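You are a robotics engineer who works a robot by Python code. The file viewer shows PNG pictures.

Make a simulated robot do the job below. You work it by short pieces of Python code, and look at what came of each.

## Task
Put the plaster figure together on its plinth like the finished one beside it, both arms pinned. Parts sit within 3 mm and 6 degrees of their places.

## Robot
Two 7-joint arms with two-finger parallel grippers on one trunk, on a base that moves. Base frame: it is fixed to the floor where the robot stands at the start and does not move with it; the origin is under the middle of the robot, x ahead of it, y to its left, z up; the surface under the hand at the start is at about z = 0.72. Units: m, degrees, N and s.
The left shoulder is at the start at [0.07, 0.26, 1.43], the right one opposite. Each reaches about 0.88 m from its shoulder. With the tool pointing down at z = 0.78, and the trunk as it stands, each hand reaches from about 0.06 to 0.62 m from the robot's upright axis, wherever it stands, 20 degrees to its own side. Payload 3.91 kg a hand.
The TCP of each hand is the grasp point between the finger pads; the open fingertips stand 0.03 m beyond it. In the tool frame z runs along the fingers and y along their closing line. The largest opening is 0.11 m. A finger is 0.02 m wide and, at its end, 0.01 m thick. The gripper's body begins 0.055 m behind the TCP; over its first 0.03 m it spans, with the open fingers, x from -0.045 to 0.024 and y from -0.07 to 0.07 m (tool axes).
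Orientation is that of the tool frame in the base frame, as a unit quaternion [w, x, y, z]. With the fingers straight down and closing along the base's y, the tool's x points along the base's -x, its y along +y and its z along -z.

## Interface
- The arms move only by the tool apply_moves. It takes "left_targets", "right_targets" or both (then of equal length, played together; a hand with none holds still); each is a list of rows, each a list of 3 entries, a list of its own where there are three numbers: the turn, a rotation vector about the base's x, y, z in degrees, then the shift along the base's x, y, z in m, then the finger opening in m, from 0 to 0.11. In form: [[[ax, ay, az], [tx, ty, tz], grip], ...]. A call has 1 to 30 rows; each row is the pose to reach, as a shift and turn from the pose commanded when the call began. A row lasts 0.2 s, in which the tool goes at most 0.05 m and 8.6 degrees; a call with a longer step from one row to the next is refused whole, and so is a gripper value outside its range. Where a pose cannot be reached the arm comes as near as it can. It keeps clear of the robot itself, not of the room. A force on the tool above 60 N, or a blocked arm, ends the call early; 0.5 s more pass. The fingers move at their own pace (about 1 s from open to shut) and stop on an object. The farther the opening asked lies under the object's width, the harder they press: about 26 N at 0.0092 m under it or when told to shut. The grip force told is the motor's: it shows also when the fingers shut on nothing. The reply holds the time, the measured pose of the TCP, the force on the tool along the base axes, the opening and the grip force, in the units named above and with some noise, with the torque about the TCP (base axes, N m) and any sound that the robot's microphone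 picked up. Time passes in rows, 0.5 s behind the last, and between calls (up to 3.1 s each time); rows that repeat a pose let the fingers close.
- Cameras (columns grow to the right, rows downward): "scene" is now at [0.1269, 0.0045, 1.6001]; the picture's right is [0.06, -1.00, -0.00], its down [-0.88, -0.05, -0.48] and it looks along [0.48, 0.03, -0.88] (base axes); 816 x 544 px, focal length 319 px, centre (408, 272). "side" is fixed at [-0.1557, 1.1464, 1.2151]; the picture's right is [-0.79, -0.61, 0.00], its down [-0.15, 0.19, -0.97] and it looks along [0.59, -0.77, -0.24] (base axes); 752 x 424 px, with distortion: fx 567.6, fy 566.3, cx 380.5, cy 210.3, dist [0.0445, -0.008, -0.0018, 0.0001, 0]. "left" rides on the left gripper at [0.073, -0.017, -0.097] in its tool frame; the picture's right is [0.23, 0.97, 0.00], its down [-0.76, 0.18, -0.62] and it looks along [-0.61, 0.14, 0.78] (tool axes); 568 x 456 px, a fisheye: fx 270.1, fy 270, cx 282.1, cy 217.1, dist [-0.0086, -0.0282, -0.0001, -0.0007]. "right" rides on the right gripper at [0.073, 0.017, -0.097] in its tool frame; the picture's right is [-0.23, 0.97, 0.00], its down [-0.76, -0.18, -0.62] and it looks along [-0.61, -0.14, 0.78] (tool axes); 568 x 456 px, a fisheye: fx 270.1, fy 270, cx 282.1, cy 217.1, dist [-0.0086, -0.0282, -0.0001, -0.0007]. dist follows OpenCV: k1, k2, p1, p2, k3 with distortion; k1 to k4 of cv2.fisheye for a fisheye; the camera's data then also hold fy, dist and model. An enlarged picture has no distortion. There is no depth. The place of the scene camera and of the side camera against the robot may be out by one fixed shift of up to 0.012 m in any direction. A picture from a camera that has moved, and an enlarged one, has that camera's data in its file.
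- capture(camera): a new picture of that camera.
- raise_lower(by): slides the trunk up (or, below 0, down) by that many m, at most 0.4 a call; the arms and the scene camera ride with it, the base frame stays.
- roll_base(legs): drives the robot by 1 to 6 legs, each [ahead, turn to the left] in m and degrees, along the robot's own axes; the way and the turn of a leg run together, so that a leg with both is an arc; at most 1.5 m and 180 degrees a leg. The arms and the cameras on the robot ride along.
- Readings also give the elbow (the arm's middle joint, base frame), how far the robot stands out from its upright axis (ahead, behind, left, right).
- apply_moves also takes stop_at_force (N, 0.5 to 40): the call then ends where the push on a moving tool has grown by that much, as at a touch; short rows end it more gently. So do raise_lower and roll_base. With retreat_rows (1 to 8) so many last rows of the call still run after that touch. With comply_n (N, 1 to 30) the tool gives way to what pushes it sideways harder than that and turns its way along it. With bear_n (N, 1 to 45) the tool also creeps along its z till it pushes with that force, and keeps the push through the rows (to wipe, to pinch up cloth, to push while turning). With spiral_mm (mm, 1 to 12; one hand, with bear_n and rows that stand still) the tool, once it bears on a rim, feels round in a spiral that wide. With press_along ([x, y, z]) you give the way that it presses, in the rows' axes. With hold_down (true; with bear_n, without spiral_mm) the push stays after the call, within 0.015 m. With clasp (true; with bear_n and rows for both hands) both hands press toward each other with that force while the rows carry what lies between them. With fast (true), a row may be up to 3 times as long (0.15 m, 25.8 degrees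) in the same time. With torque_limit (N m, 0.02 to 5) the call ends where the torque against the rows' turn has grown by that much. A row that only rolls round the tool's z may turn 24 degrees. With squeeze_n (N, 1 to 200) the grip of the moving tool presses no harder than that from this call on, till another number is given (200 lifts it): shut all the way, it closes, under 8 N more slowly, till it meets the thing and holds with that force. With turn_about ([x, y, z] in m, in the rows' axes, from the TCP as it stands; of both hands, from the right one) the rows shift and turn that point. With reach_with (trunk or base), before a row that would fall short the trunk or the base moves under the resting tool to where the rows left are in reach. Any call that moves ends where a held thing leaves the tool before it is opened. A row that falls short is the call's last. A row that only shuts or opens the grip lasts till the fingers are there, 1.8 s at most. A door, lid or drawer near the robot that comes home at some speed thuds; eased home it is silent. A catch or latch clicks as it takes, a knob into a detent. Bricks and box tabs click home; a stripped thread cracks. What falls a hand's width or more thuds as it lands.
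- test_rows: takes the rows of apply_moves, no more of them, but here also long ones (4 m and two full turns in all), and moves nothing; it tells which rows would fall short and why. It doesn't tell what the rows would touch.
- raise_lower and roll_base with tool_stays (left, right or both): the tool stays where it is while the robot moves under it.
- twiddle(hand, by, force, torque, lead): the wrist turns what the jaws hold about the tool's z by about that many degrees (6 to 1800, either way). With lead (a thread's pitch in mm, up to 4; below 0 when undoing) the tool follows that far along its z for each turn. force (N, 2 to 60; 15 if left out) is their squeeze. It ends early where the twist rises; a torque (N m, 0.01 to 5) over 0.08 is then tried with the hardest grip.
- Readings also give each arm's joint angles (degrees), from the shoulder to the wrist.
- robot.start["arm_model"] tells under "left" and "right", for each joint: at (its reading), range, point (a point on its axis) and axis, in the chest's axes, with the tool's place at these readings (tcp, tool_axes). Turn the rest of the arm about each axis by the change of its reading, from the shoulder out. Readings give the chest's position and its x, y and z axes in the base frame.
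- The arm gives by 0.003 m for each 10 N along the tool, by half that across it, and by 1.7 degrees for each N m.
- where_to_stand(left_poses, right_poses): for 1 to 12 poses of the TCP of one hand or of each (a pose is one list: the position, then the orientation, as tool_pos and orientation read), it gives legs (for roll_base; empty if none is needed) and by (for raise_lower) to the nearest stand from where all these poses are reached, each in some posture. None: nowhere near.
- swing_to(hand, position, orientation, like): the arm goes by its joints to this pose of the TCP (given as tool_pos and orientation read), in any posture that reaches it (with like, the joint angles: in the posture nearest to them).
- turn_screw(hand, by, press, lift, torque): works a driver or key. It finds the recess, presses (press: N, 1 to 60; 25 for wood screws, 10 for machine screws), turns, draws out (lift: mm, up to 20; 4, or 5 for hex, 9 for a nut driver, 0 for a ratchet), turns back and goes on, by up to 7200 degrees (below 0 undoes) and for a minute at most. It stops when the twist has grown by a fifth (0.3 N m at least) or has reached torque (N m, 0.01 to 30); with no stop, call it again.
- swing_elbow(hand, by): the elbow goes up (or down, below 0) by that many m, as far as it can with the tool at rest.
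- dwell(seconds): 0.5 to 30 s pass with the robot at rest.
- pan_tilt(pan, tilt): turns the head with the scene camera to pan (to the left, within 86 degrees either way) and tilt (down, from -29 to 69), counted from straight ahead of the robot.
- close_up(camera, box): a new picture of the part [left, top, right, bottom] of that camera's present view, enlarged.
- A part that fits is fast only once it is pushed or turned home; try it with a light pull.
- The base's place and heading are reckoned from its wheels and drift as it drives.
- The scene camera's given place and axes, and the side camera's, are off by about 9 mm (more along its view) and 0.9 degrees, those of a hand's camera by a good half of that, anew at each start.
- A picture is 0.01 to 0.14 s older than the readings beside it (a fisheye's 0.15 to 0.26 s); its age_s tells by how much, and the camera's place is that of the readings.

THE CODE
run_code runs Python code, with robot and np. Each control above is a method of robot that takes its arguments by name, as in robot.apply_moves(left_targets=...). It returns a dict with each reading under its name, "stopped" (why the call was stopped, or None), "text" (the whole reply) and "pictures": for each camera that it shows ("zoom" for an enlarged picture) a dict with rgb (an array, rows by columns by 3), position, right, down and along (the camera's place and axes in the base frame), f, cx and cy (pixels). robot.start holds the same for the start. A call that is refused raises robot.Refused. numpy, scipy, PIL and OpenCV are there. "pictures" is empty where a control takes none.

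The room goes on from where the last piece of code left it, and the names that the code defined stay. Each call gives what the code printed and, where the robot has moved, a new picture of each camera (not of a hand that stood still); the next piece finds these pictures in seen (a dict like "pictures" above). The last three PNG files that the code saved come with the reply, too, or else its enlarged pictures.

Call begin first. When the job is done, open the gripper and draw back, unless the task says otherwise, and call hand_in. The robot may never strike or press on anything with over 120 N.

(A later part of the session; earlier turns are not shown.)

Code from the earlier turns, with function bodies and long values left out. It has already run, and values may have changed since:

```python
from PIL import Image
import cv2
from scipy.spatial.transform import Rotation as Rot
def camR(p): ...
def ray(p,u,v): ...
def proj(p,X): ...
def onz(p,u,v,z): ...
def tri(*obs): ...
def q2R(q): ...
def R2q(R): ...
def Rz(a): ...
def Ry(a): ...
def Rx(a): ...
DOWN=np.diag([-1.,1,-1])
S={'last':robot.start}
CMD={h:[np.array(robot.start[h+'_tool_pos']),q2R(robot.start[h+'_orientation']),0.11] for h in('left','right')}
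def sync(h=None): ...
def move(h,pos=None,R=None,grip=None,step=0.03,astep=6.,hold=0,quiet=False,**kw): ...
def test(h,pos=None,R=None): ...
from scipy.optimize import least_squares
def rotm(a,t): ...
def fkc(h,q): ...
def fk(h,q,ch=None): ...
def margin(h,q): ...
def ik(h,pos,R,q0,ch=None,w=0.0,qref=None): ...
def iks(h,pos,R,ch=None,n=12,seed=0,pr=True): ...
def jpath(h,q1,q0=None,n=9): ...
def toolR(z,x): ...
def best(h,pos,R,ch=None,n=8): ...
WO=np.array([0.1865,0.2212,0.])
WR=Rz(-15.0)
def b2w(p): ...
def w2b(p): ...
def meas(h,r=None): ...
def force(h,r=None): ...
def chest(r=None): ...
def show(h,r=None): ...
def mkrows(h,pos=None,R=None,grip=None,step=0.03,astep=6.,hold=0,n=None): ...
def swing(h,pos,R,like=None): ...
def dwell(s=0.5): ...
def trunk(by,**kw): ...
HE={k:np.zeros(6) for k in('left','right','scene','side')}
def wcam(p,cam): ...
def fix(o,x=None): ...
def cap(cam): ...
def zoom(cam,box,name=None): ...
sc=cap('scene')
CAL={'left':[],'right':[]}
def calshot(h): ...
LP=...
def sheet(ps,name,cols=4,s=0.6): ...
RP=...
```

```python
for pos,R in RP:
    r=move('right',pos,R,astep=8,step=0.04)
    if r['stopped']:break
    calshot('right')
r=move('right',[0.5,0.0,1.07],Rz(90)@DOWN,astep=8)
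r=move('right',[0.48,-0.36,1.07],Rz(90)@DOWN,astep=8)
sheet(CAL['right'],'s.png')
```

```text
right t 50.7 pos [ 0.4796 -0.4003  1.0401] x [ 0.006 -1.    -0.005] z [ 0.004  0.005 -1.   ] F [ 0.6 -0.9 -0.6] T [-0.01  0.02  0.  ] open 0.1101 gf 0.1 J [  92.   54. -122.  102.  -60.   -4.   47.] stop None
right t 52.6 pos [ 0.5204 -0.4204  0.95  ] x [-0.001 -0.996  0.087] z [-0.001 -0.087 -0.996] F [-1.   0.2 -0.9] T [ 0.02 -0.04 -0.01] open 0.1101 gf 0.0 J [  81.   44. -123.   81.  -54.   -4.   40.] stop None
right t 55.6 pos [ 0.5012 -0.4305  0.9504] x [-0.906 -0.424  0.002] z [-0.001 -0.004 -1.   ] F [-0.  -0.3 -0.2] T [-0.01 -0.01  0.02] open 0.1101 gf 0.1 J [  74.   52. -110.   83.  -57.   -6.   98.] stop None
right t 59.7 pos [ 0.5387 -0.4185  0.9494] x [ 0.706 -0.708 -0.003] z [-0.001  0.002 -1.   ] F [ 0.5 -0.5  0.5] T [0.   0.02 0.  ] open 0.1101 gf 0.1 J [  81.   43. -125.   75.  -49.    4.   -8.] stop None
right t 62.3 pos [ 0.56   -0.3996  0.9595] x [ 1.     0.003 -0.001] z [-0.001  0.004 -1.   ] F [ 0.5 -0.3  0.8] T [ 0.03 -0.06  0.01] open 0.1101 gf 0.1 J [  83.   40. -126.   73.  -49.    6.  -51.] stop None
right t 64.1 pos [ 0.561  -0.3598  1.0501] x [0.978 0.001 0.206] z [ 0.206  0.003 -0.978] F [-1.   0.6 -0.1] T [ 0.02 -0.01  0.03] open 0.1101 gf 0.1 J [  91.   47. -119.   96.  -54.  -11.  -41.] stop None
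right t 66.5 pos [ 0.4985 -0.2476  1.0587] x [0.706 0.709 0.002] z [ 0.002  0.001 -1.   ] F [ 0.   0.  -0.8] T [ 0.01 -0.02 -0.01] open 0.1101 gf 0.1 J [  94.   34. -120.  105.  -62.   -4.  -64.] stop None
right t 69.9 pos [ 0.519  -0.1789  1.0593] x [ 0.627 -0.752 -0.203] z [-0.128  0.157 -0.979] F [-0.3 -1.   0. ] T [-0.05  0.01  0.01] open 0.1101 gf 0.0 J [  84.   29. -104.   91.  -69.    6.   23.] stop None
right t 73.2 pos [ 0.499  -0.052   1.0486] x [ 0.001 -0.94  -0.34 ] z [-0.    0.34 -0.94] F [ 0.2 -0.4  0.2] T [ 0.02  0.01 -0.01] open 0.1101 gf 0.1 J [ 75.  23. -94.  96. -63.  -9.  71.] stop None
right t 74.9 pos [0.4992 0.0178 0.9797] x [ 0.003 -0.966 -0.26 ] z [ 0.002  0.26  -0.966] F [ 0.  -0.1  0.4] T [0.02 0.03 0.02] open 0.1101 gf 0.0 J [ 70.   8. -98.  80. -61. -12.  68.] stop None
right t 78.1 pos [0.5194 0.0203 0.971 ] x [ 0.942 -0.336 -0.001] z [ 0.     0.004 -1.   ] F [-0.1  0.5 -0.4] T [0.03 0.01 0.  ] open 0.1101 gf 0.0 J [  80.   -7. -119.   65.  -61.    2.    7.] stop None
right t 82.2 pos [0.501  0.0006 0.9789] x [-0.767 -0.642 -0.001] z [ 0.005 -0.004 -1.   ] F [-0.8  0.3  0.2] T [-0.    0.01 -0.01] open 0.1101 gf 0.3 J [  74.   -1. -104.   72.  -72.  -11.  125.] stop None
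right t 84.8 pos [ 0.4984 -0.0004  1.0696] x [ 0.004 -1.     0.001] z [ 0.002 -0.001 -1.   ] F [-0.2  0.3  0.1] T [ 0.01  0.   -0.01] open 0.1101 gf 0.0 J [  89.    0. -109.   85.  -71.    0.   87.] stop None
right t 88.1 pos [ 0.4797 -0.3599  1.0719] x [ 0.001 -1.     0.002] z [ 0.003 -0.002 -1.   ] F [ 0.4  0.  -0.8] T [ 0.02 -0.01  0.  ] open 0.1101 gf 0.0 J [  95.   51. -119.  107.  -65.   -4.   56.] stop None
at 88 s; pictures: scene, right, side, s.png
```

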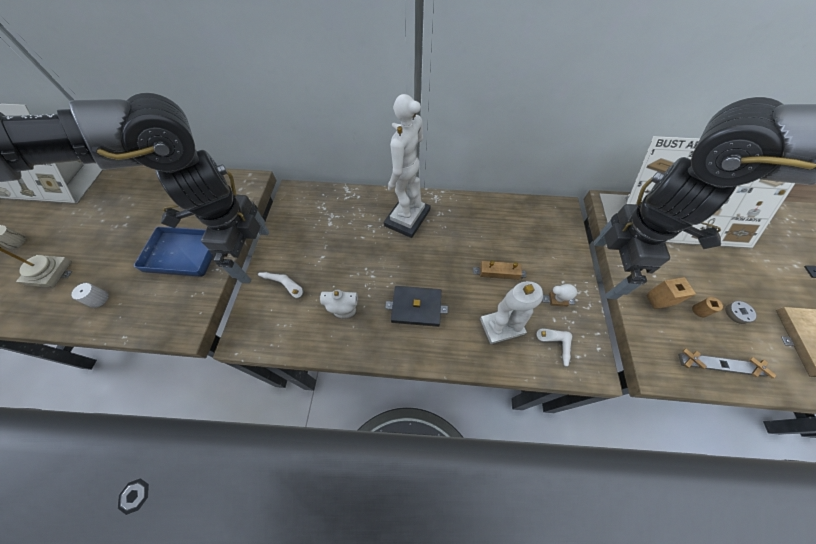

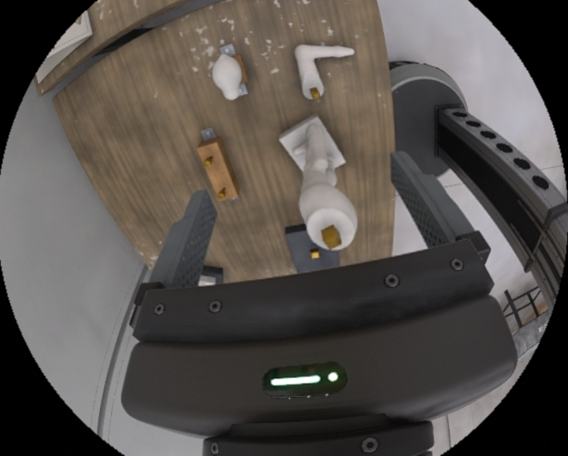

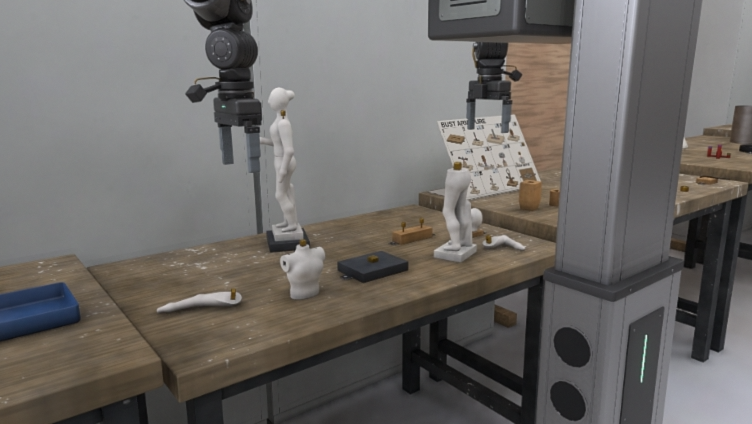

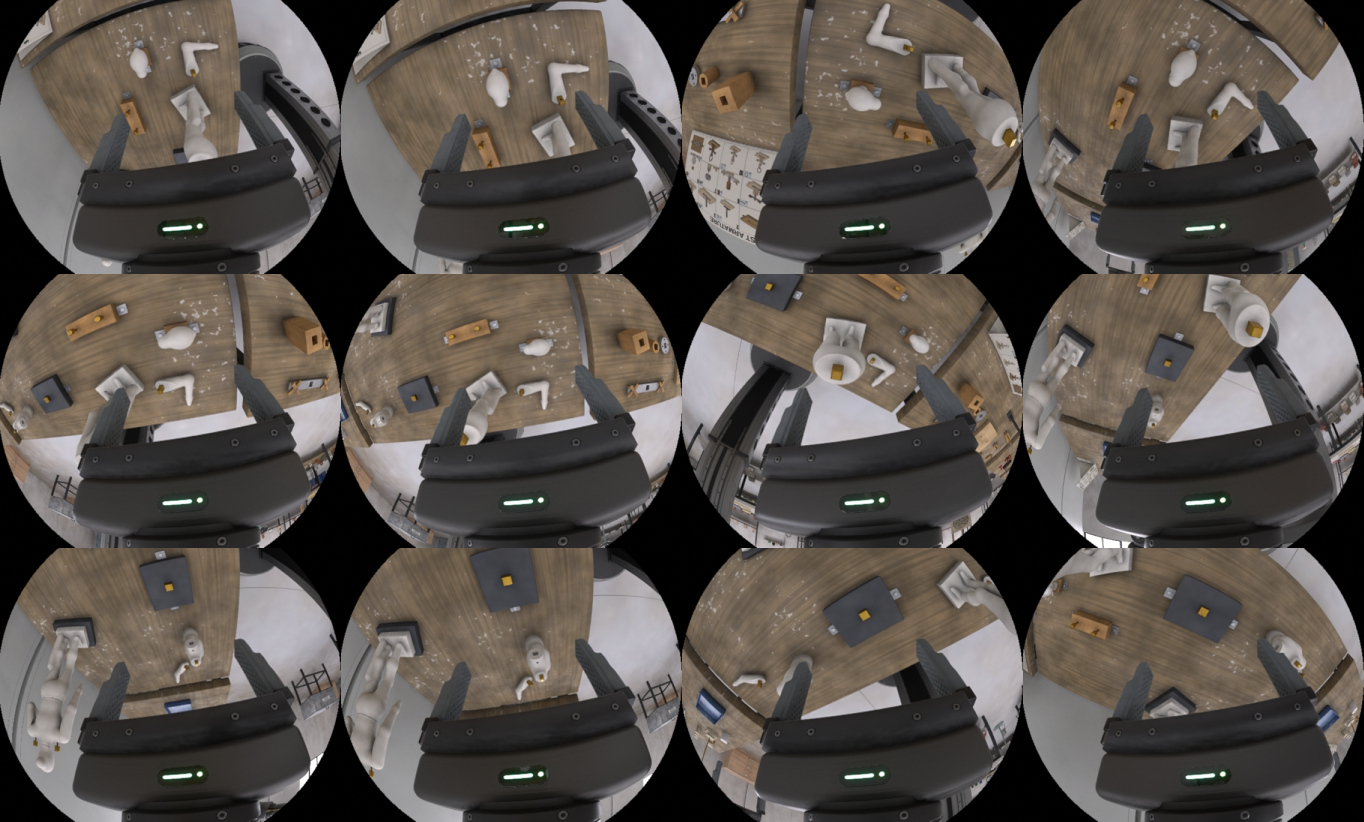

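```python
X0,X1,Y0,Y1,RES=0.27,0.88,-0.50,0.54,0.001
gx=np.arange(X1,X0,-RES);gy=np.arange(Y1,Y0,-RES)
GX,GY=np.meshgrid(gx,gy,indexing='ij')
ZT=0.72
def ortho(p,z=None):
    z=ZT if z is None else z
    Xw=np.stack([GX.ravel(),GY.ravel(),np.full(GX.size,z)],1)
    uv=proj(p,Xw).astype(np.float32).reshape(GX.shape+(2,))
    im=cv2.remap(p['rgb'],uv[...,0],uv[...,1],cv2.INTER_CUBIC)
    d=Xw-p['position'];dist=np.linalg.norm(d,axis=1);res=(dist/p['f']/np.abs(d[:,2]/dist)).reshape(GX.shape)
    f=cv2.GaussianBlur(im,(0,0),1.5).astype(float);s=(f[...,0]-f[...,2])/(f[...,0]+1)
    wood=((s>0.13)&(s<0.47)&(f[...,0]>60)).astype(np.uint8)
    wood=cv2.morphologyEx(wood,cv2.MORPH_CLOSE,np.ones((13,13),np.uint8))
    H,Wd=p['rgb'].shape[:2]
    ok=wood&(res<0.0028)&(uv[...,0]>4)&(uv[...,0]<Wd-5)&(uv[...,1]>4)&(uv[...,1]<H-5)&((d@p['along']).reshape(GX.shape)>0)
    ok=cv2.erode(ok.astype(np.uint8),np.ones((7,7),np.uint8))
    g=im[...,2].astype(np.float32);g=cv2.GaussianBlur(g,(0,0),1.0)-cv2.GaussianBlur(g,(0,0),6)
    return im,g,ok
def matchall(views,search=14,hp=13,pairs=None):
    O=[ortho(p) for p in views];M=[]
    full=[cv2.erode(o[2],np.ones((2*hp+1,2*hp+1),np.uint8)) for o in O]
    for i,(im,g,ok) in enumerate(O):
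        pts=cv2.goodFeaturesToTrack(g,70,0.06,12,mask=full[i],blockSize=9)
        if pts is None: continue
        for (c,r_) in pts[:,0].astype(int):
            m=hp+search
            if r_<m or c<m or r_>=g.shape[0]-m or c>=g.shape[1]-m: continue
            T=g[r_-hp:r_+hp+1,c-hp:c+hp+1]
            for j in range(len(O)):
                if j==i or not full[j][r_,c] or (pairs and not pairs(i,j)): continue
                N=cv2.matchTemplate(O[j][1][r_-m:r_+m+1,c-m:c+m+1],T,cv2.TM_CCOEFF_NORMED)
                a,b=np.unravel_index(N.argmax(),N.shape)
                if N[a,b]<0.8 or min(a,b)==0 or max(a,b)==2*search: continue
                da=0.5*(N[a-1,b]-N[a+1,b])/(N[a-1,b]-2*N[a,b]+N[a+1,b]);db=0.5*(N[a,b-1]-N[a,b+1])/(N[a,b-1]-2*N[a,b]+N[a,b+1])
                A=np.array([X1-r_*RES,Y1-c*RES,ZT]);B=A-RES*np.array([a+da-search,b+db-search,0])
                di=camR(views[i])@(A-views[i]['position']);dj=camR(views[j])@(B-views[j]['position'])
                M.append((i,j,di/np.linalg.norm(di),dj/np.linalg.norm(dj)))
    return M,O
V=CAL['left']+CAL['right']
def solve(V,M,x0):
    I=np.array([m[0] for m in M]);J=np.array([m[1] for m in M]);DI=np.array([m[2] for m in M]);DJ=np.array([m[3] for m in M])
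    def res(x):
        Ps=[];Rs=[]
        for p in V:
            e=x[:6] if p['cam']=='left' else x[6:12]
            Ps.append(p['p0']+p['R0'].T@e[:3]);Rs.append(Rot.from_rotvec(e[3:]).as_matrix().T@p['R0'])
        Ps=np.array(Ps);Rs=np.array(Rs)
        def hit(I,D):
            d=np.einsum('nij,ni->nj',Rs[I],D);return Ps[I]+d*((x[12]-Ps[I,2])/d[:,2])[:,None]
        return ((hit(I,DI)-hit(J,DJ))[:,:2]*1000).ravel()
    s=least_squares(res,x0,loss='cauchy',f_scale=0.6,x_scale=0.001)
    e=np.linalg.norm(s.fun.reshape(-1,2),axis=1)
    print(len(M),'median',np.median(e),'90%',np.percentile(e,90),'x',s.x*1000)
    return s.x,s.fun.reshape(-1,2),I,J
x=np.r_[np.zeros(12),0.72]
for it in range(3):
    M,O=matchall(V,search=18 if it==0 else 6)
    x,E,I,J=solve(V,M,x)
    HE['left']=x[:6].copy();HE['right']=x[6:12].copy();ZT=x[12]
    for p in V: fix(p)
for k in range(len(V)):
    e=np.vstack([E[I==k],-E[J==k]]);print(k,len(e),np.median(e,0) if len(e) else '')
acc=sum(o[0].astype(float)*o[2][...,None] for o in O);cnt=sum(o[2].astype(float) for o in O)
Image.fromarray((acc/np.maximum(cnt,1)[...,None]).astype(np.uint8)).save('s.png')
```

```text
3708 median 1.3515532822559995 90% 2.6701325348930776 x [  4.1906  -3.301   -1.5037  -2.5177   8.1881  -1.2474  -7.658   -0.2841 -14.4501  -7.7308  -8.2837   5.4479 721.2319]
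3927 median 1.3809354475046878 90% 2.6726502920038664 x [  4.2815  -3.3122  -1.5342  -2.4262   8.0216  -1.3373  -7.4683  -0.3165 -14.1806  -7.7223  -8.5587   4.84   721.259 ]
3866 median 1.383970277182634 90% 2.67574859515382 x [  4.2926  -3.3245  -1.5192  -2.456    7.9846  -1.389   -7.4369  -0.2475 -14.2457  -7.5838  -8.5994   4.8803 721.25  ]
0 489 [-0.8148 -0.3999]
1 459 [-0.7827  0.8261]
2 422 [-0.3422 -2.0947]
3 468 [ 0.1836 -0.3024]
4 601 [ 0.4158 -0.209 ]
5 543 [0.9246 0.5677]
6 416 [0.1976 0.4205]
7 185 [0.4894 0.9456]
8 405 [0.0139 0.6479]
9 425 [ 0.2165 -0.5346]
10 262 [ 0.9843 -0.1856]
11 231 [-0.8481 -0.1414]
12 220 [2.1138 0.2314]
13 171 [ 2.5358 -0.688 ]
14 232 [ 0.8419 -0.8021]
15 220 [0.0071 0.4119]
16 242 [-0.2694  0.3274]
17 175 [-1.9109 -0.0655]
18 68 [-0.3169 -0.1601]
19 296 [ 0.3602 -0.3342]
20 386 [-0.839  -0.1748]
21 449 [-1.5113  0.1273]
22 367 [-1.2962  0.9862]
at 88 s; pictures: s.png
```

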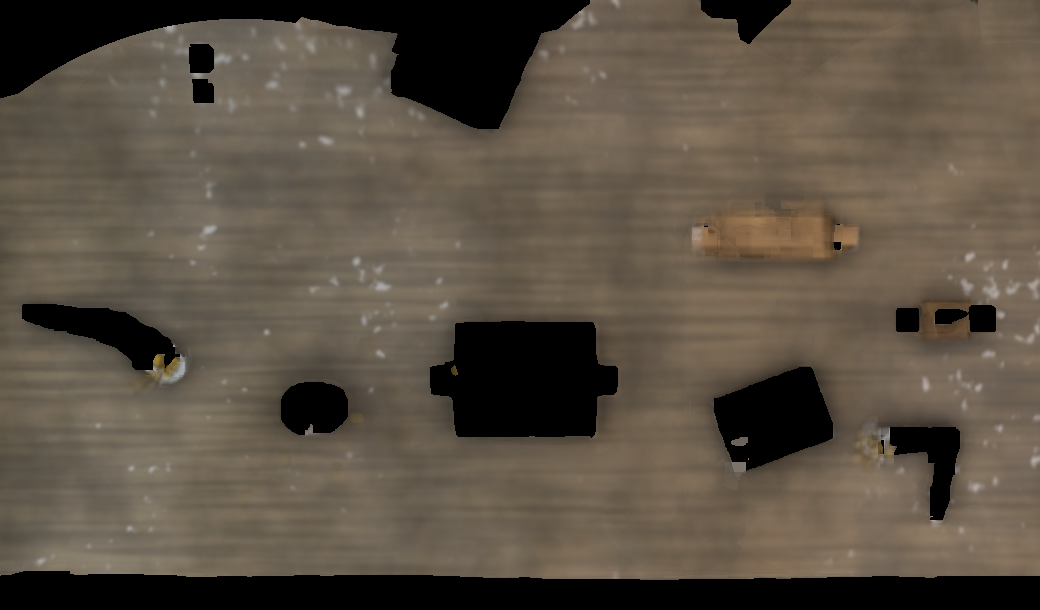

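```python
# joint readings per view recovered from the log by IK near the printed values
JL=[[92,48,-118,111,-65,-8,59],[76,38,-112,102,-62,-16,130],[75,50,-116,94,-37,-8,72],[75,42,-121,80,-33,16,39],[82,16,-124,85,-68,-10,70],[80,42,-124,100,-35,-15,4],[83,24,-125,89,-52,-6,-27],[80,23,-124,77,-63,15,-37],[85,21,-125,90,-53,-5,-72],[74,0,-115,62,-70,-6,-16],[61,18,-89,78,-63,-16,50],
[92,54,-122,102,-60,-4,47],[81,44,-123,81,-54,-4,40],[74,52,-110,83,-57,-6,98],[81,43,-125,75,-49,4,-8],[83,40,-126,73,-49,6,-51],[91,47,-119,96,-54,-11,-41],[94,34,-120,105,-62,-4,-64],[84,29,-104,91,-69,6,23],[75,23,-94,96,-63,-9,71],[70,8,-98,80,-61,-12,68],[80,-7,-119,65,-61,2,7],[74,-1,-104,72,-72,-11,125]]
def jgeo(h,q,tool):
    p,R,pts,ax=fkc(h,q);c,C=chest();pw=C@p+c
    return pts@C.T+c+(tool[0]-pw),ax@C.T
for p,q in zip(V,JL): p['J']=q;p['jg']=jgeo(p['cam'],q,p['tool'])
I=np.array([m[0] for m in M]);J=np.array([m[1] for m in M]);DI=np.array([m[2] for m in M]);DJ=np.array([m[3] for m in M])
isL=np.array([p['cam']=='left' for p in V])
def dintr(D,k):
    th=np.arccos(D[:,2]);r=np.maximum(np.hypot(D[:,0],D[:,1]),1e-9);xy=D[:,:2]/r[:,None]*th[:,None]
    xy=xy*(1+k[:,0:1]+k[:,3:4]*th[:,None]**2)+k[:,1:3];t=np.linalg.norm(xy,axis=1)
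    return np.c_[xy/t[:,None]*np.sin(t)[:,None],np.cos(t)]
def fit(intr=False,joints=False,tilt=False,free=False,sig=None):
    n=13+8+14+2+6*len(V);mask=np.zeros(n,bool);mask[:13]=True
    mask[13:21]=intr;mask[21:35]=joints;mask[35:37]=tilt;mask[37:]=free
    xf=np.zeros(n);xf[:13]=x
    def res(y):
        z=xf.copy();z[mask]=y;Ps=[];Rs=[]
        for k,p in enumerate(V):
            L=p['cam']=='left';e=z[:6] if L else z[6:12];dq=z[21:28] if L else z[28:35]
            P=p['p0']+p['R0'].T@e[:3];R=Rot.from_rotvec(e[3:]).as_matrix().T@p['R0']
            pts,ax=p['jg'];fr=z[37+6*k:43+6*k]
            P=P+(np.cross(ax,P-pts)*dq[:,None]).sum(0)+fr[:3];R=R@Rot.from_rotvec(ax.T@dq+fr[3:]).as_matrix().T
            Ps.append(P);Rs.append(R)
        Ps=np.array(Ps);Rs=np.array(Rs);nrm=np.array([z[35],z[36],1]);o=np.array([0.55,0,z[12]])
        def hit(I,D):
            D=dintr(D,np.where(isL[I][:,None],z[13:17],z[17:21]))
            d=np.einsum('nij,ni->nj',Rs[I],D);return Ps[I]+d*(((o-Ps[I])@nrm)/(d@nrm))[:,None]
        e=((hit(I,DI)-hit(J,DJ))[:,:2]*1000).ravel()
        e=np.sign(e)*np.sqrt(2*0.25*np.log1p(e*e/0.5))
        return np.r_[e,z[21:35]/0.004,z[37:]/(sig or 0.002)]
    s=least_squares(res,xf[mask],x_scale=0.001,max_nfev=25)
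    z=xf.copy();z[mask]=s.x;e=s.fun[:2*len(M)];e=np.sqrt(0.5*np.expm1(e*e/0.5));e=np.linalg.norm(e.reshape(-1,2),axis=1)
    print('intr',intr,'joints',joints,'tilt',tilt,'free',free,'median',round(np.median(e),3));print('  HE',np.round(z[:13]*1000,1));print('  intr',np.round(z[13:21]*1000,1),'dq deg',np.round(np.degrees(z[21:35]),2),'tilt',np.round(z[35:37]*1000,1))
    return z
fit(intr=True);fit(tilt=True);fit(joints=True,tilt=True);zz=fit(intr=True,joints=True,tilt=True)
zf=fit(free=True);print(np.round(zf[37:].reshape(-1,6)*1000,1))
```

```text
intr True joints False tilt False free False median 1.307
  HE [  3.5  -5.3   2.5   3.2  -7.8  -4.2  -8.2   2.2 -23.8  -1.9   1.7   7.  721.7]
  intr [  8.5  17.5  10.8   3.8 -22.4  -8.4   0.9  10.6] dq deg [0. 0. 0. 0. 0. 0. 0. 0. 0. 0. 0. 0. 0. 0.] tilt [0. 0.]
intr False joints False tilt True free False median 1.385
  HE [  4.3  -3.4  -1.5  -2.8   7.9  -1.4  -7.5  -0.3 -14.4  -7.7  -8.5   4.8 721.3]
  intr [0. 0. 0. 0. 0. 0. 0. 0.] dq deg [0. 0. 0. 0. 0. 0. 0. 0. 0. 0. 0. 0. 0. 0.] tilt [ 1.4 -0.4]
intr False joints True tilt True free False median 0.792
  HE [  4.2  -5.8   0.1  -3.1  21.3 -26.3  -7.1  -3.  -11.8  -8.5 -13.3  10.8 713.5]
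  intr [0. 0. 0. 0. 0. 0. 0. 0.] dq deg [-0.52 -0.23 -0.06 -0.08  0.41 -0.56 -1.69 -0.13  0.02 -0.3  -0.1  -0.06 -0.24 -0.73] tilt [0.7 4.6]
intr True joints True tilt True free False median 0.791
  HE [  4.1  -6.3   1.5  -2.9  17.1 -25.2  -6.5  -3.2 -14.7  -7.6  -6.8  14.2 713. ]
  intr [ 2.2  3.9  1.6  3.3 -8.5 -8.7  1.3  5.4] dq deg [-0.58 -0.26 -0.07 -0.1   0.39 -0.56 -1.64 -0.25 -0.01 -0.2  -0.22 -0.16 -0.26 -0.92] tilt [2.3 4.5]
intr False joints False tilt False free True median 0.15
  HE [  6.3  -3.4  -1.3  -3.1   1.5  -1.3  -9.8  -0.6 -13.9  -7.1  -1.7   2.7 721.7]
  intr [0. 0. 0. 0. 0. 0. 0. 0.] dq deg [0. 0. 0. 0. 0. 0. 0. 0. 0. 0. 0. 0. 0. 0.] tilt [0. 0.]
[[ 1.3  0.7 -0.2 -1.1  0.1  1.5]
 [ 0.1 -0.8  0.7  0.5 -0.3  0.1]
 [ 0.3  1.  -1.  -0.5 -0.2  2.5]
 [-0.5 -0.  -0.9 -0.7 -0.8 -0.4]
 [ 0.2 -0.4 -0.5  1.6  0.8 -1.8]
 [-0.3 -0.3  0.4 -0.6  1.3 -1.2]
 [-0.4 -0.   0.7 -0.4 -0.5 -0.8]
 [-0.5 -0.9 -1.   0.8  0.6 -0.5]
 [-0.6 -0.8  0.4 -0.7 -1.   0.7]
 [-1.2  0.9  0.5 -0.9 -1.6 -0.3]
 [-2.   0.9  0.5 -0.2  1.1 -0.5]
 [ 1.3 -0.2  0.9  0.3 -0.6  0.4]
 [-0.7  0.3 -0.4 -0.1  1.2  0.6]
 [-0.9  0.7  0.7  0.3  0.4  1.7]
 [-0.4  0.7 -0.4 -0.1  0.1 -0.2]
 [ 0.  -0.7  0.4 -0.1 -1.2  0.3]
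 [ 0.3 -0.  -0.   0.1 -0.3  0.6]
 [ 1.7 -0.9 -0.4 -0.1 -0.1 -1.2]
 [-0.   1.2 -0.7 -0.2 -0.6 -1.7]
 [ 0.2  0.2 -0.6  1.3  1.   0.1]
 [ 0.3  0.1  0.2  0.6 -0.1 -0.5]
 [ 0.4 -0.5  0.7 -0.1 -1.5 -0.7]
 [ 1.3 -1.2 -0.2  0.5 -1.8  0.7]]
at 88 s; pictures: none, as the robot has not moved
```

```python
HE['left']=zf[:6].copy();HE['right']=zf[6:12].copy();ZT=zf[12]
def adjust(p,fr):
    p['position']=p['position']+fr[:3];R=camR(p)@Rot.from_rotvec(fr[3:]).as_matrix().T;p['right'],p['down'],p['along']=R;return p
for k,p in enumerate(V): adjust(fix(p),zf[37+6*k:43+6*k])
def zat(cam,X,half,name=None,full=None):
    "enlarged picture round the point X (W frame), half-size in m"
    full=full or cap(cam);X=np.array(X,float)
    u,v=proj(full,X)[0];hp=max(half/np.linalg.norm(X-full['position'])*full['f'],20)
    H,Wd=full['rgb'].shape[:2]
    return zoom(cam,[max(0,u-hp),max(0,v-hp),min(Wd,u+hp),min(H,v+hp)],name)
def draw(p,segs,col=(255,0,0),im=None,s=1):
    im=(cv2.resize(p['rgb'],None,fx=s,fy=s,interpolation=cv2.INTER_CUBIC) if s!=1 else p['rgb'].copy()) if im is None else im
    for a,b in segs:
        uv=(proj(p,np.linspace(a,b,8))+0.5)*s-0.5
        if np.abs(uv).max()<1e4: cv2.polylines(im,[np.round(uv*16).astype(np.int32)],False,col,1,cv2.LINE_AA,4)
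    return im
def boxsegs(c,R,half):
    import itertools
    P=[np.array(c)+R@(np.array(s)*half) for s in itertools.product((-1,1),repeat=3)]
    return [(P[i],P[j]) for i in range(8) for j in range(i+1,8) if bin(i^j).count('1')==1]
dwell(0.5)
FZ={};ims=[]
for h in('left','right'):
    full=cap(h);tp,tR=meas(h)
    for sg in(-1,1):
        z=zat(h,tp+tR@[0,sg*0.058,0.018],0.025,full=full);FZ[h,sg]=z
        ims.append(draw(z,boxsegs(tp+tR@[0,sg*0.060,0.0],tR,np.array([0.01,0.005,0.03]))))
sheet(ims,'s.png',cols=2,s=1)
```

```text
at 89 s; pictures: scene, side, s.png
```

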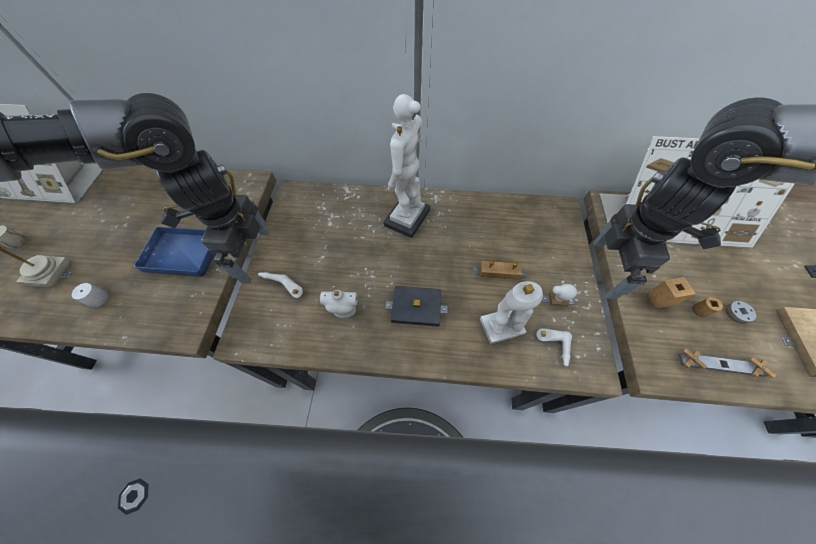

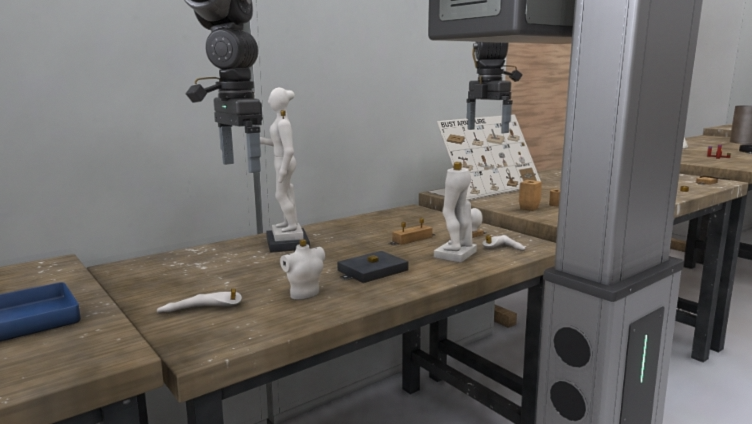

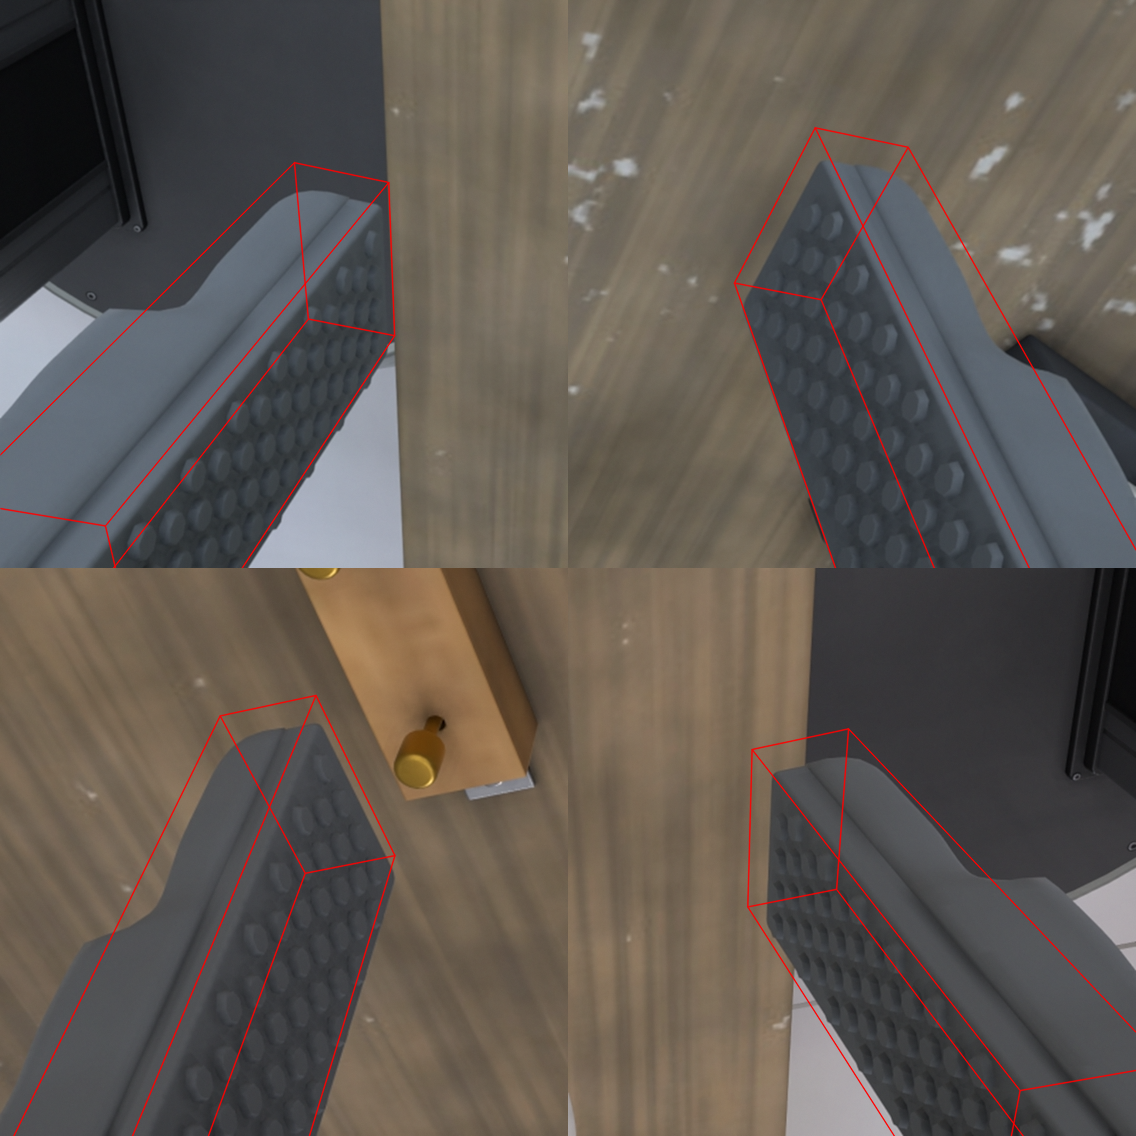

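```python
def totool(p,X): tp,tR=p['tool'];return tR.T@(np.array(X)-tp)
def ontool(p,u,v,ax,val):
    o,d=ray(p,u,v);tp,tR=p['tool'];o=tR.T@(o-tp);d=tR.T@d;return o+d*(val-o[ax])/d[ax]
for key,pts in {('left',-1):[(379,206),(388,345)],('left',1):[(255,161),(176,305)],('right',-1):[(320,156),(393,309)],('right',1):[(206,205),(200,354)]}.items():
    print(key,[ontool(FZ[key],u,v,1,key[1]*0.0555)*1000 for u,v in pts])
O=[ortho(p) for p in V]
def wts(p):
    d=np.stack([GX,GY,np.full(GX.shape,ZT)],-1)-p['position'];n=np.linalg.norm(d,axis=-1);return (np.abs(d[...,2])/n/n)**4
Wt=[wts(p)*o[2] for p,o in zip(V,O)];den=np.maximum(sum(Wt),1e-9)
MAPg=(sum(o[1]*w for o,w in zip(O,Wt))/den).astype(np.float32);MAPim=(sum(o[0]*w[...,None] for o,w in zip(O,Wt))/den[...,None]).astype(np.uint8)
MAPok=(sum(o[2].astype(int) for o in O)>=2).astype(np.uint8)
for (xa,xb,ya,yb) in [(0.60,0.69,-0.33,-0.14),(0.52,0.60,-0.47,-0.34),(0.40,0.52,-0.42,-0.16),(0.47,0.59,0.33,0.53),(0.43,0.52,0.17,0.28),(0.42,0.57,-0.09,0.12)]:
    MAPok[(GX>xa)&(GX<xb)&(GY>ya)&(GY<yb)]=0
hp=11
MAPfull=cv2.erode(MAPok,np.ones((2*hp+1,2*hp+1),np.uint8))
MPTS=cv2.goodFeaturesToTrack(MAPg,400,0.015,10,mask=MAPfull,blockSize=9)[:,0].astype(int)
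im=MAPim.copy()
for c,r_ in MPTS: cv2.circle(im,(int(c),int(r_)),2,(255,0,0),-1)
Image.fromarray(im).save('s.png');print(len(MPTS))
def locate(p,search=8,sp=0.0012,sr=0.0012,pr=True):
    "refine a full picture's pose against the table map; returns the correction"
    fix(p);im,g,ok=ortho(p);full=cv2.erode(ok,np.ones((2*hp+1,2*hp+1),np.uint8));A=[];D=[];m=hp+search
    for c,r_ in MPTS:
        if r_<m or c<m or r_>=g.shape[0]-m or c>=g.shape[1]-m or not full[r_,c]: continue
        N=cv2.matchTemplate(g[r_-m:r_+m+1,c-m:c+m+1],MAPg[r_-hp:r_+hp+1,c-hp:c+hp+1],cv2.TM_CCOEFF_NORMED)
        a,b=np.unravel_index(N.argmax(),N.shape)
        if N[a,b]<0.78 or min(a,b)==0 or max(a,b)==2*search: continue
        da=0.5*(N[a-1,b]-N[a+1,b])/(N[a-1,b]-2*N[a,b]+N[a+1,b]);db=0.5*(N[a,b-1]-N[a,b+1])/(N[a,b-1]-2*N[a,b]+N[a,b+1])
        a0=np.array([X1-r_*RES,Y1-c*RES,ZT]);A.append(a0);D.append(a0-RES*np.array([a+da-search,b+db-search,0])-p['position'])
    if len(A)<5:
        if pr: print('locate: few',len(A))
        p['fr']=np.zeros(6);return p['fr']
    A=np.array(A);D=np.array(D);P=p['position']
    def res(f):
        d=Rot.from_rotvec(f[3:]).apply(D);o=P+f[:3];e=((o+d*((ZT-o[2])/d[:,2])[:,None]-A)[:,:2]/0.0003).ravel()
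        return np.r_[np.sign(e)*np.sqrt(2*np.log1p(e*e/2)),f[:3]/sp,f[3:]/sr]
    s=least_squares(res,np.zeros(6),x_scale=0.001);adjust(p,s.x);p['fr']=s.x
    if pr: print('locate',p['cam'],len(A),'corr',np.round(s.x*1000,1),'med mm',round(np.median(np.abs(s.fun[:-6]))*0.3,2))
    return s.x
def look(cam,targets,names=None):
    "full picture, located, and enlarged pictures round (point, half-size) targets"
    full=cap(cam);fr=locate(full,**({} if cam in('left','right') else dict(search=25 if not HE[cam].any() else 8,sp=0.01,sr=0.015)));out=[]
    for k,(X,half) in enumerate(targets):
        z=zat(cam,X,half,names[k] if names else None,full);adjust(z,fr);z['fr']=fr;out.append(z)
    return full,out
for h in('left','right'): locate(cap(h))
for cam in('scene','side'):
    p=cap(cam);fr=locate(p,search=25,sp=0.01,sr=0.015)
    HE[cam]=np.r_[p['R0']@fr[:3],p['R0']@fr[3:]];locate(p,sp=0.01,sr=0.015)
```

```text
('left', -1) [array([  7.7765, -55.5   ,  28.2705]), array([-11.0491, -55.5   ,  29.2186])]
('left', 1) [array([ 8.5558, 55.5   , 26.2914]), array([-10.3216,  55.5   ,  26.708 ])]
('right', -1) [array([  7.3054, -55.5   ,  29.1008]), array([-11.5988, -55.5   ,  28.4546])]
('right', 1) [array([ 9.6942, 55.5   , 24.3692]), array([-8.8817, 55.5   , 24.4443])]
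141
locate left 54 corr [ 0.5  0.8 -0.5 -0.7 -0.4 -0.8] med mm 0.12
locate right 22 corr [ 0.4  0.5 -0.5  0.3  0.1  0.6] med mm 0.1
locate: few 0
locate: few 0
locate: few 0
locate: few 0
at 89 s; pictures: s.png
```

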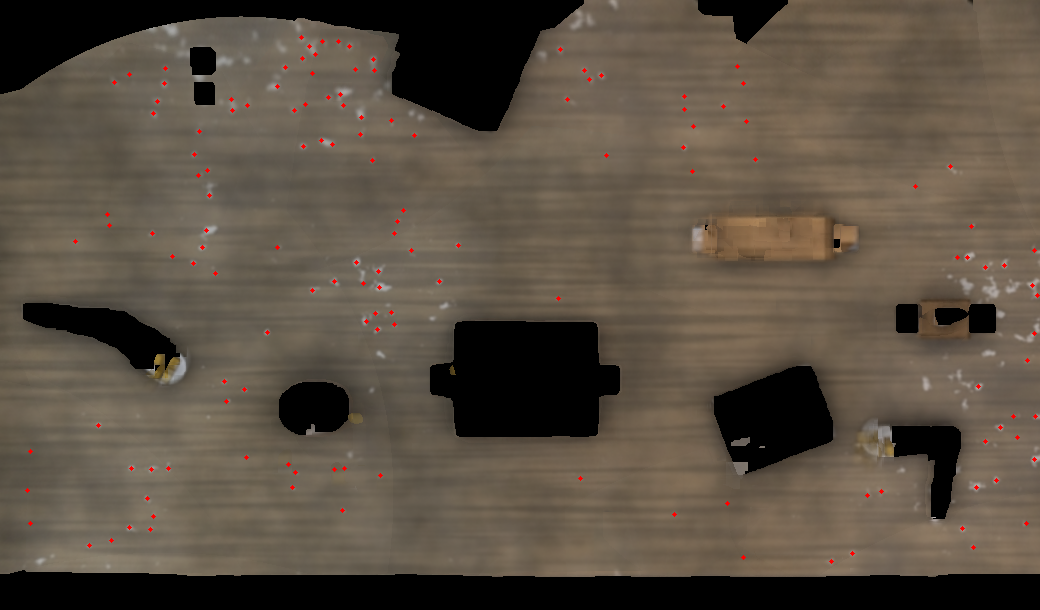

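```python
p=zoom('scene',[230,150,620,410]);fr=locate(p,search=28,sp=0.01,sr=0.015);HE['scene']=np.r_[p['R0']@fr[:3],p['R0']@fr[3:]];locate(p,sp=0.01,sr=0.015);print(HE['scene'])
LEG=np.array([0.462,-0.235,0.96]);PL=np.array([0.50,0.014,0.75])
r=move('right',[0.46,-0.24,1.06],Rz(110)@DOWN,astep=8);dwell(0.5)
fA,(A1,A2,A3)=look('right',[(LEG,0.04),([0.46,-0.235,0.74],0.08),(PL,0.09)])
r=move('right',[0.47,-0.235,1.06],Rz(200)@DOWN,astep=8);dwell(0.5)
fB,(B1,B2)=look('right',[(LEG,0.04),([0.46,-0.235,0.74],0.08)])
sheet([A1,A2,B1,B2],'s.png',cols=2,s=1)
```

```text
locate scene 91 corr [  3.8 -13.8  -5.4  11.3 -11.5  -2. ] med mm 0.1
locate scene 103 corr [-0.1 -0.1 -0.   0.  -0.1  0. ] med mm 0.09
[ 0.0141  0.0004  0.0059  0.0124 -0.008   0.0066]
right t 90.0 pos [ 0.4595 -0.2402  1.0602] x [ 0.344 -0.939  0.   ] z [ 0.  0. -1.] F [1.1 0.6 0.1] T [0.03 0.01 0.  ] open 0.1101 gf 0.0 J [  92.   36. -117.  113.  -65.   -9.   57.] stop None
locate right 13 corr [-0.5  1.2 -0.4  0.5  0.4  0.3] med mm 0.1
right t 93.4 pos [ 0.4701 -0.2343  1.0594] x [ 0.938  0.346 -0.   ] z [ 0.001 -0.002 -1.   ] F [ 0.4 -0.5  0.2] T [ 0.01 -0.02  0.  ] open 0.1101 gf 0.0 J [  98.   32. -126.  112.  -58.   -5.  -32.] stop None
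locate right 14 corr [-0.7 -0.2 -1.8  0.9  0.3 -0.8] med mm 0.1
at 94 s; pictures: scene, right, left, side, s.png
```

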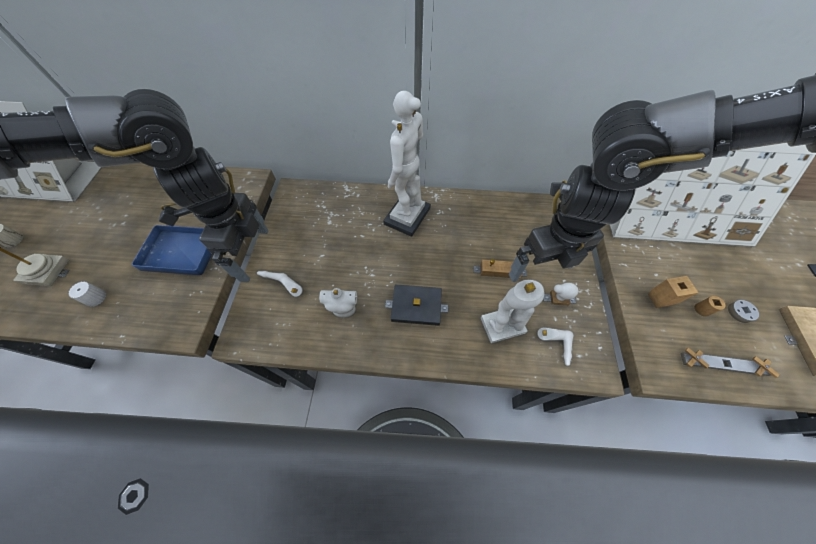

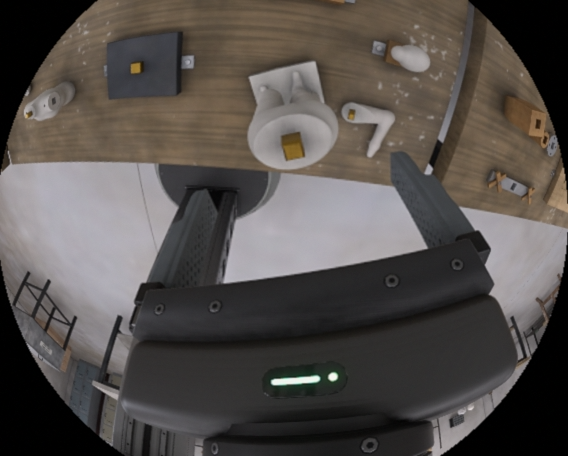

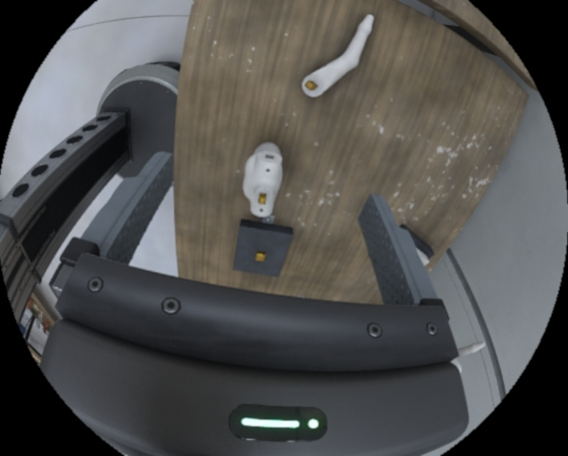

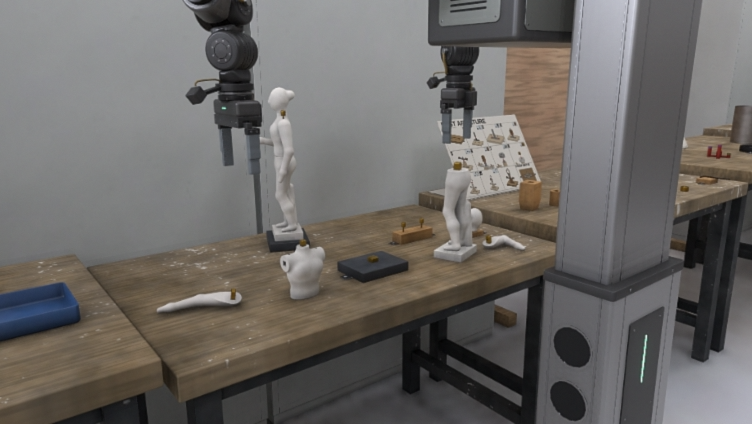

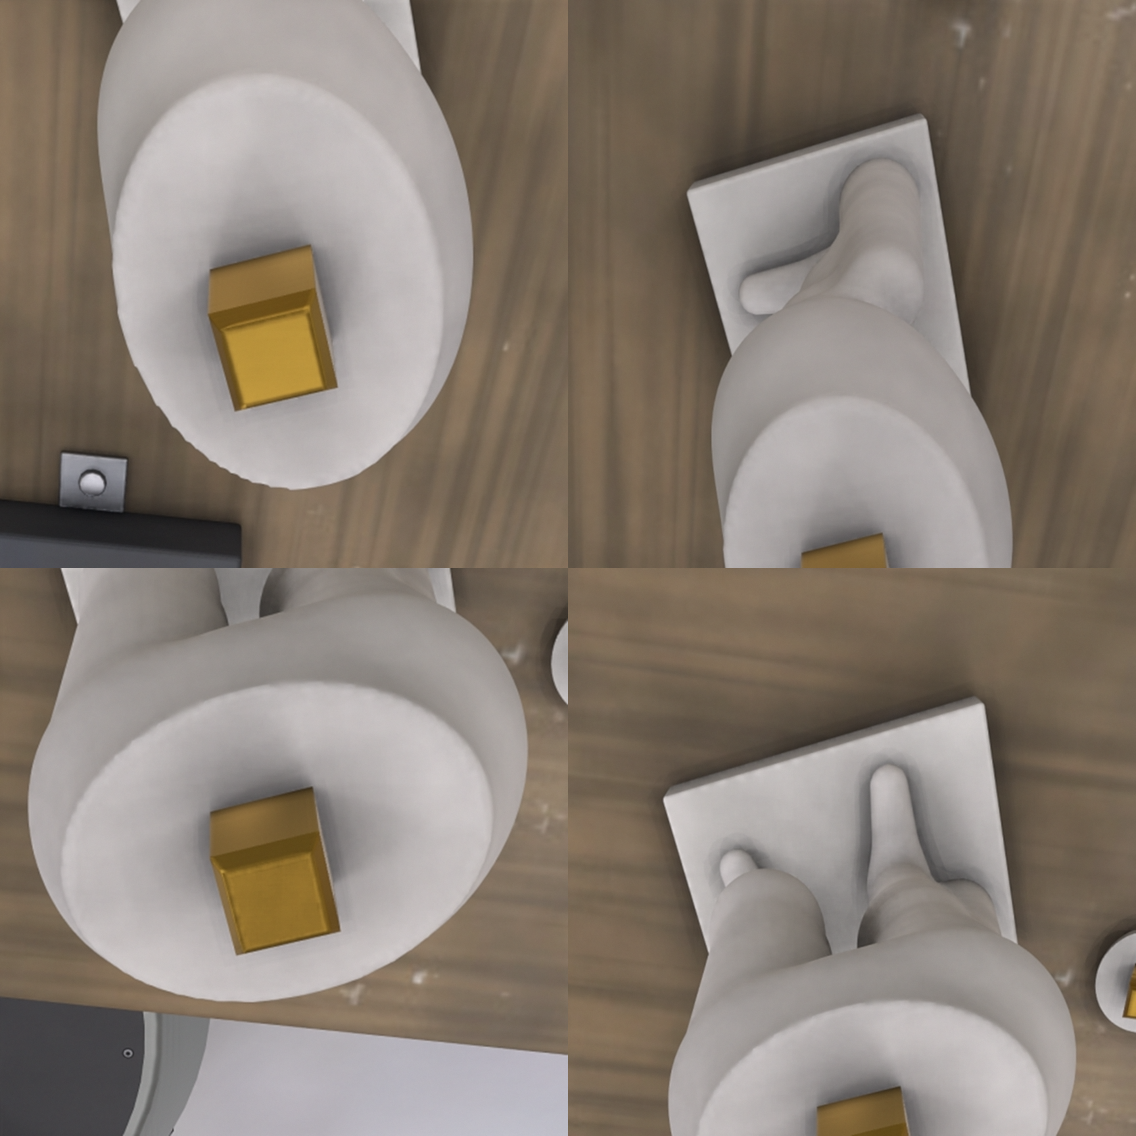

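```python
def fitm(model,x0,obs,names=None,fixed=None,pr=True):
    "model(x,key)->3D point; obs: (picture,key,u,v)"
    x0=np.array(x0,float);free=np.array([i for i in range(len(x0)) if not fixed or i not in fixed])
    def res(y):
        x=x0.copy();x[free]=y;out=[]
        for p,key,u,v in obs:
            X=model(x,key);o,d=ray(p,u,v);e=X-o;out+=list((e-d*(e@d))*1000)
        return np.array(out)
    s=least_squares(res,x0[free],x_scale='jac');x=x0.copy();x[free]=s.x
    if pr: print(dict(zip(names,np.round(x,4).tolist())) if names else x,'res mm',np.round(np.linalg.norm(s.fun.reshape(-1,3),axis=1),2))
    return x
def mten(x,k):  # x,y,yaw,hx,hy,z0,z1 ; key (sx,sy,level)
    return np.array([x[0],x[1],0])+Rz(x[2])@np.array([k[0]*x[3],k[1]*x[4],x[5+k[2]]])
NT=['x','y','yaw','hx','hy','z0','z1']
LT=fitm(mten,[0.46,-0.235,20,0.009,0.009,0.95,0.965],[(A1,(1,-1,0),210,269),(A1,(-1,-1,0),311,245),(A1,(1,-1,1),209,314),(A1,(-1,-1,1),317,289),(A1,(-1,1,1),337,387),(A1,(1,1,1),235,410),
 (B1,(1,1,0),211,245),(B1,(1,-1,0),314,219),(B1,(1,1,1),211,290),(B1,(1,-1,1),321,264),(B1,(-1,-1,1),340,363),(B1,(-1,1,1),237,386)],NT)
LB=fitm(mten,[0.46,-0.235,20,0.036,0.05,ZT,0.742],[(A2,(1,-1,1),119,192),(A2,(-1,-1,1),358,122),(A2,(1,-1,0),124,184),(A2,(-1,-1,0),353,114),(B2,(1,1,1),96,230),(B2,(1,-1,1),416,137),(B2,(1,1,0),103,218),(B2,(1,-1,0),409,128)],NT,fixed=[5])
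fS=zoom('scene',[330,230,600,390]);frS=locate(fS,sp=0.002,sr=0.002)
S1=adjust(zoom('scene',[470,270,560,350]),frS);S2=adjust(zoom('scene',[380,278,452,330]),frS)
Image.fromarray(draw(S1,boxsegs([LT[0],LT[1],(LT[5]+LT[6])/2],Rz(LT[2]),np.array([LT[3],LT[4],(LT[6]-LT[5])/2]))+boxsegs([LB[0],LB[1],(LB[5]+LB[6])/2],Rz(LB[2]),np.array([LB[3],LB[4],(LB[6]-LB[5])/2])))).save('z1.png')
Image.fromarray(S2['rgb']).save('z2.png');Image.fromarray(A3['rgb']).save('z3.png')
```

```text
{'x': 0.4635, 'y': -0.2337, 'yaw': 20.0249, 'hx': 0.0079, 'hy': 0.0077, 'z0': 0.9561, 'z1': 0.9727} res mm [0.56 0.45 0.71 0.65 0.6  0.84 0.3  0.81 0.33 0.76 0.87 0.74]
{'x': 0.4624, 'y': -0.2343, 'yaw': 20.5413, 'hx': 0.0384, 'hy': 0.0506, 'z0': 0.7217, 'z1': 0.7483} res mm [0.61 0.48 1.12 0.31 0.31 0.79 0.6  1.4 ]
locate scene 58 corr [ 0.4  0.3  0.2 -0.1  0.3 -0.1] med mm 0.1
at 94 s; pictures: z1.png, z2.png, z3.png
```

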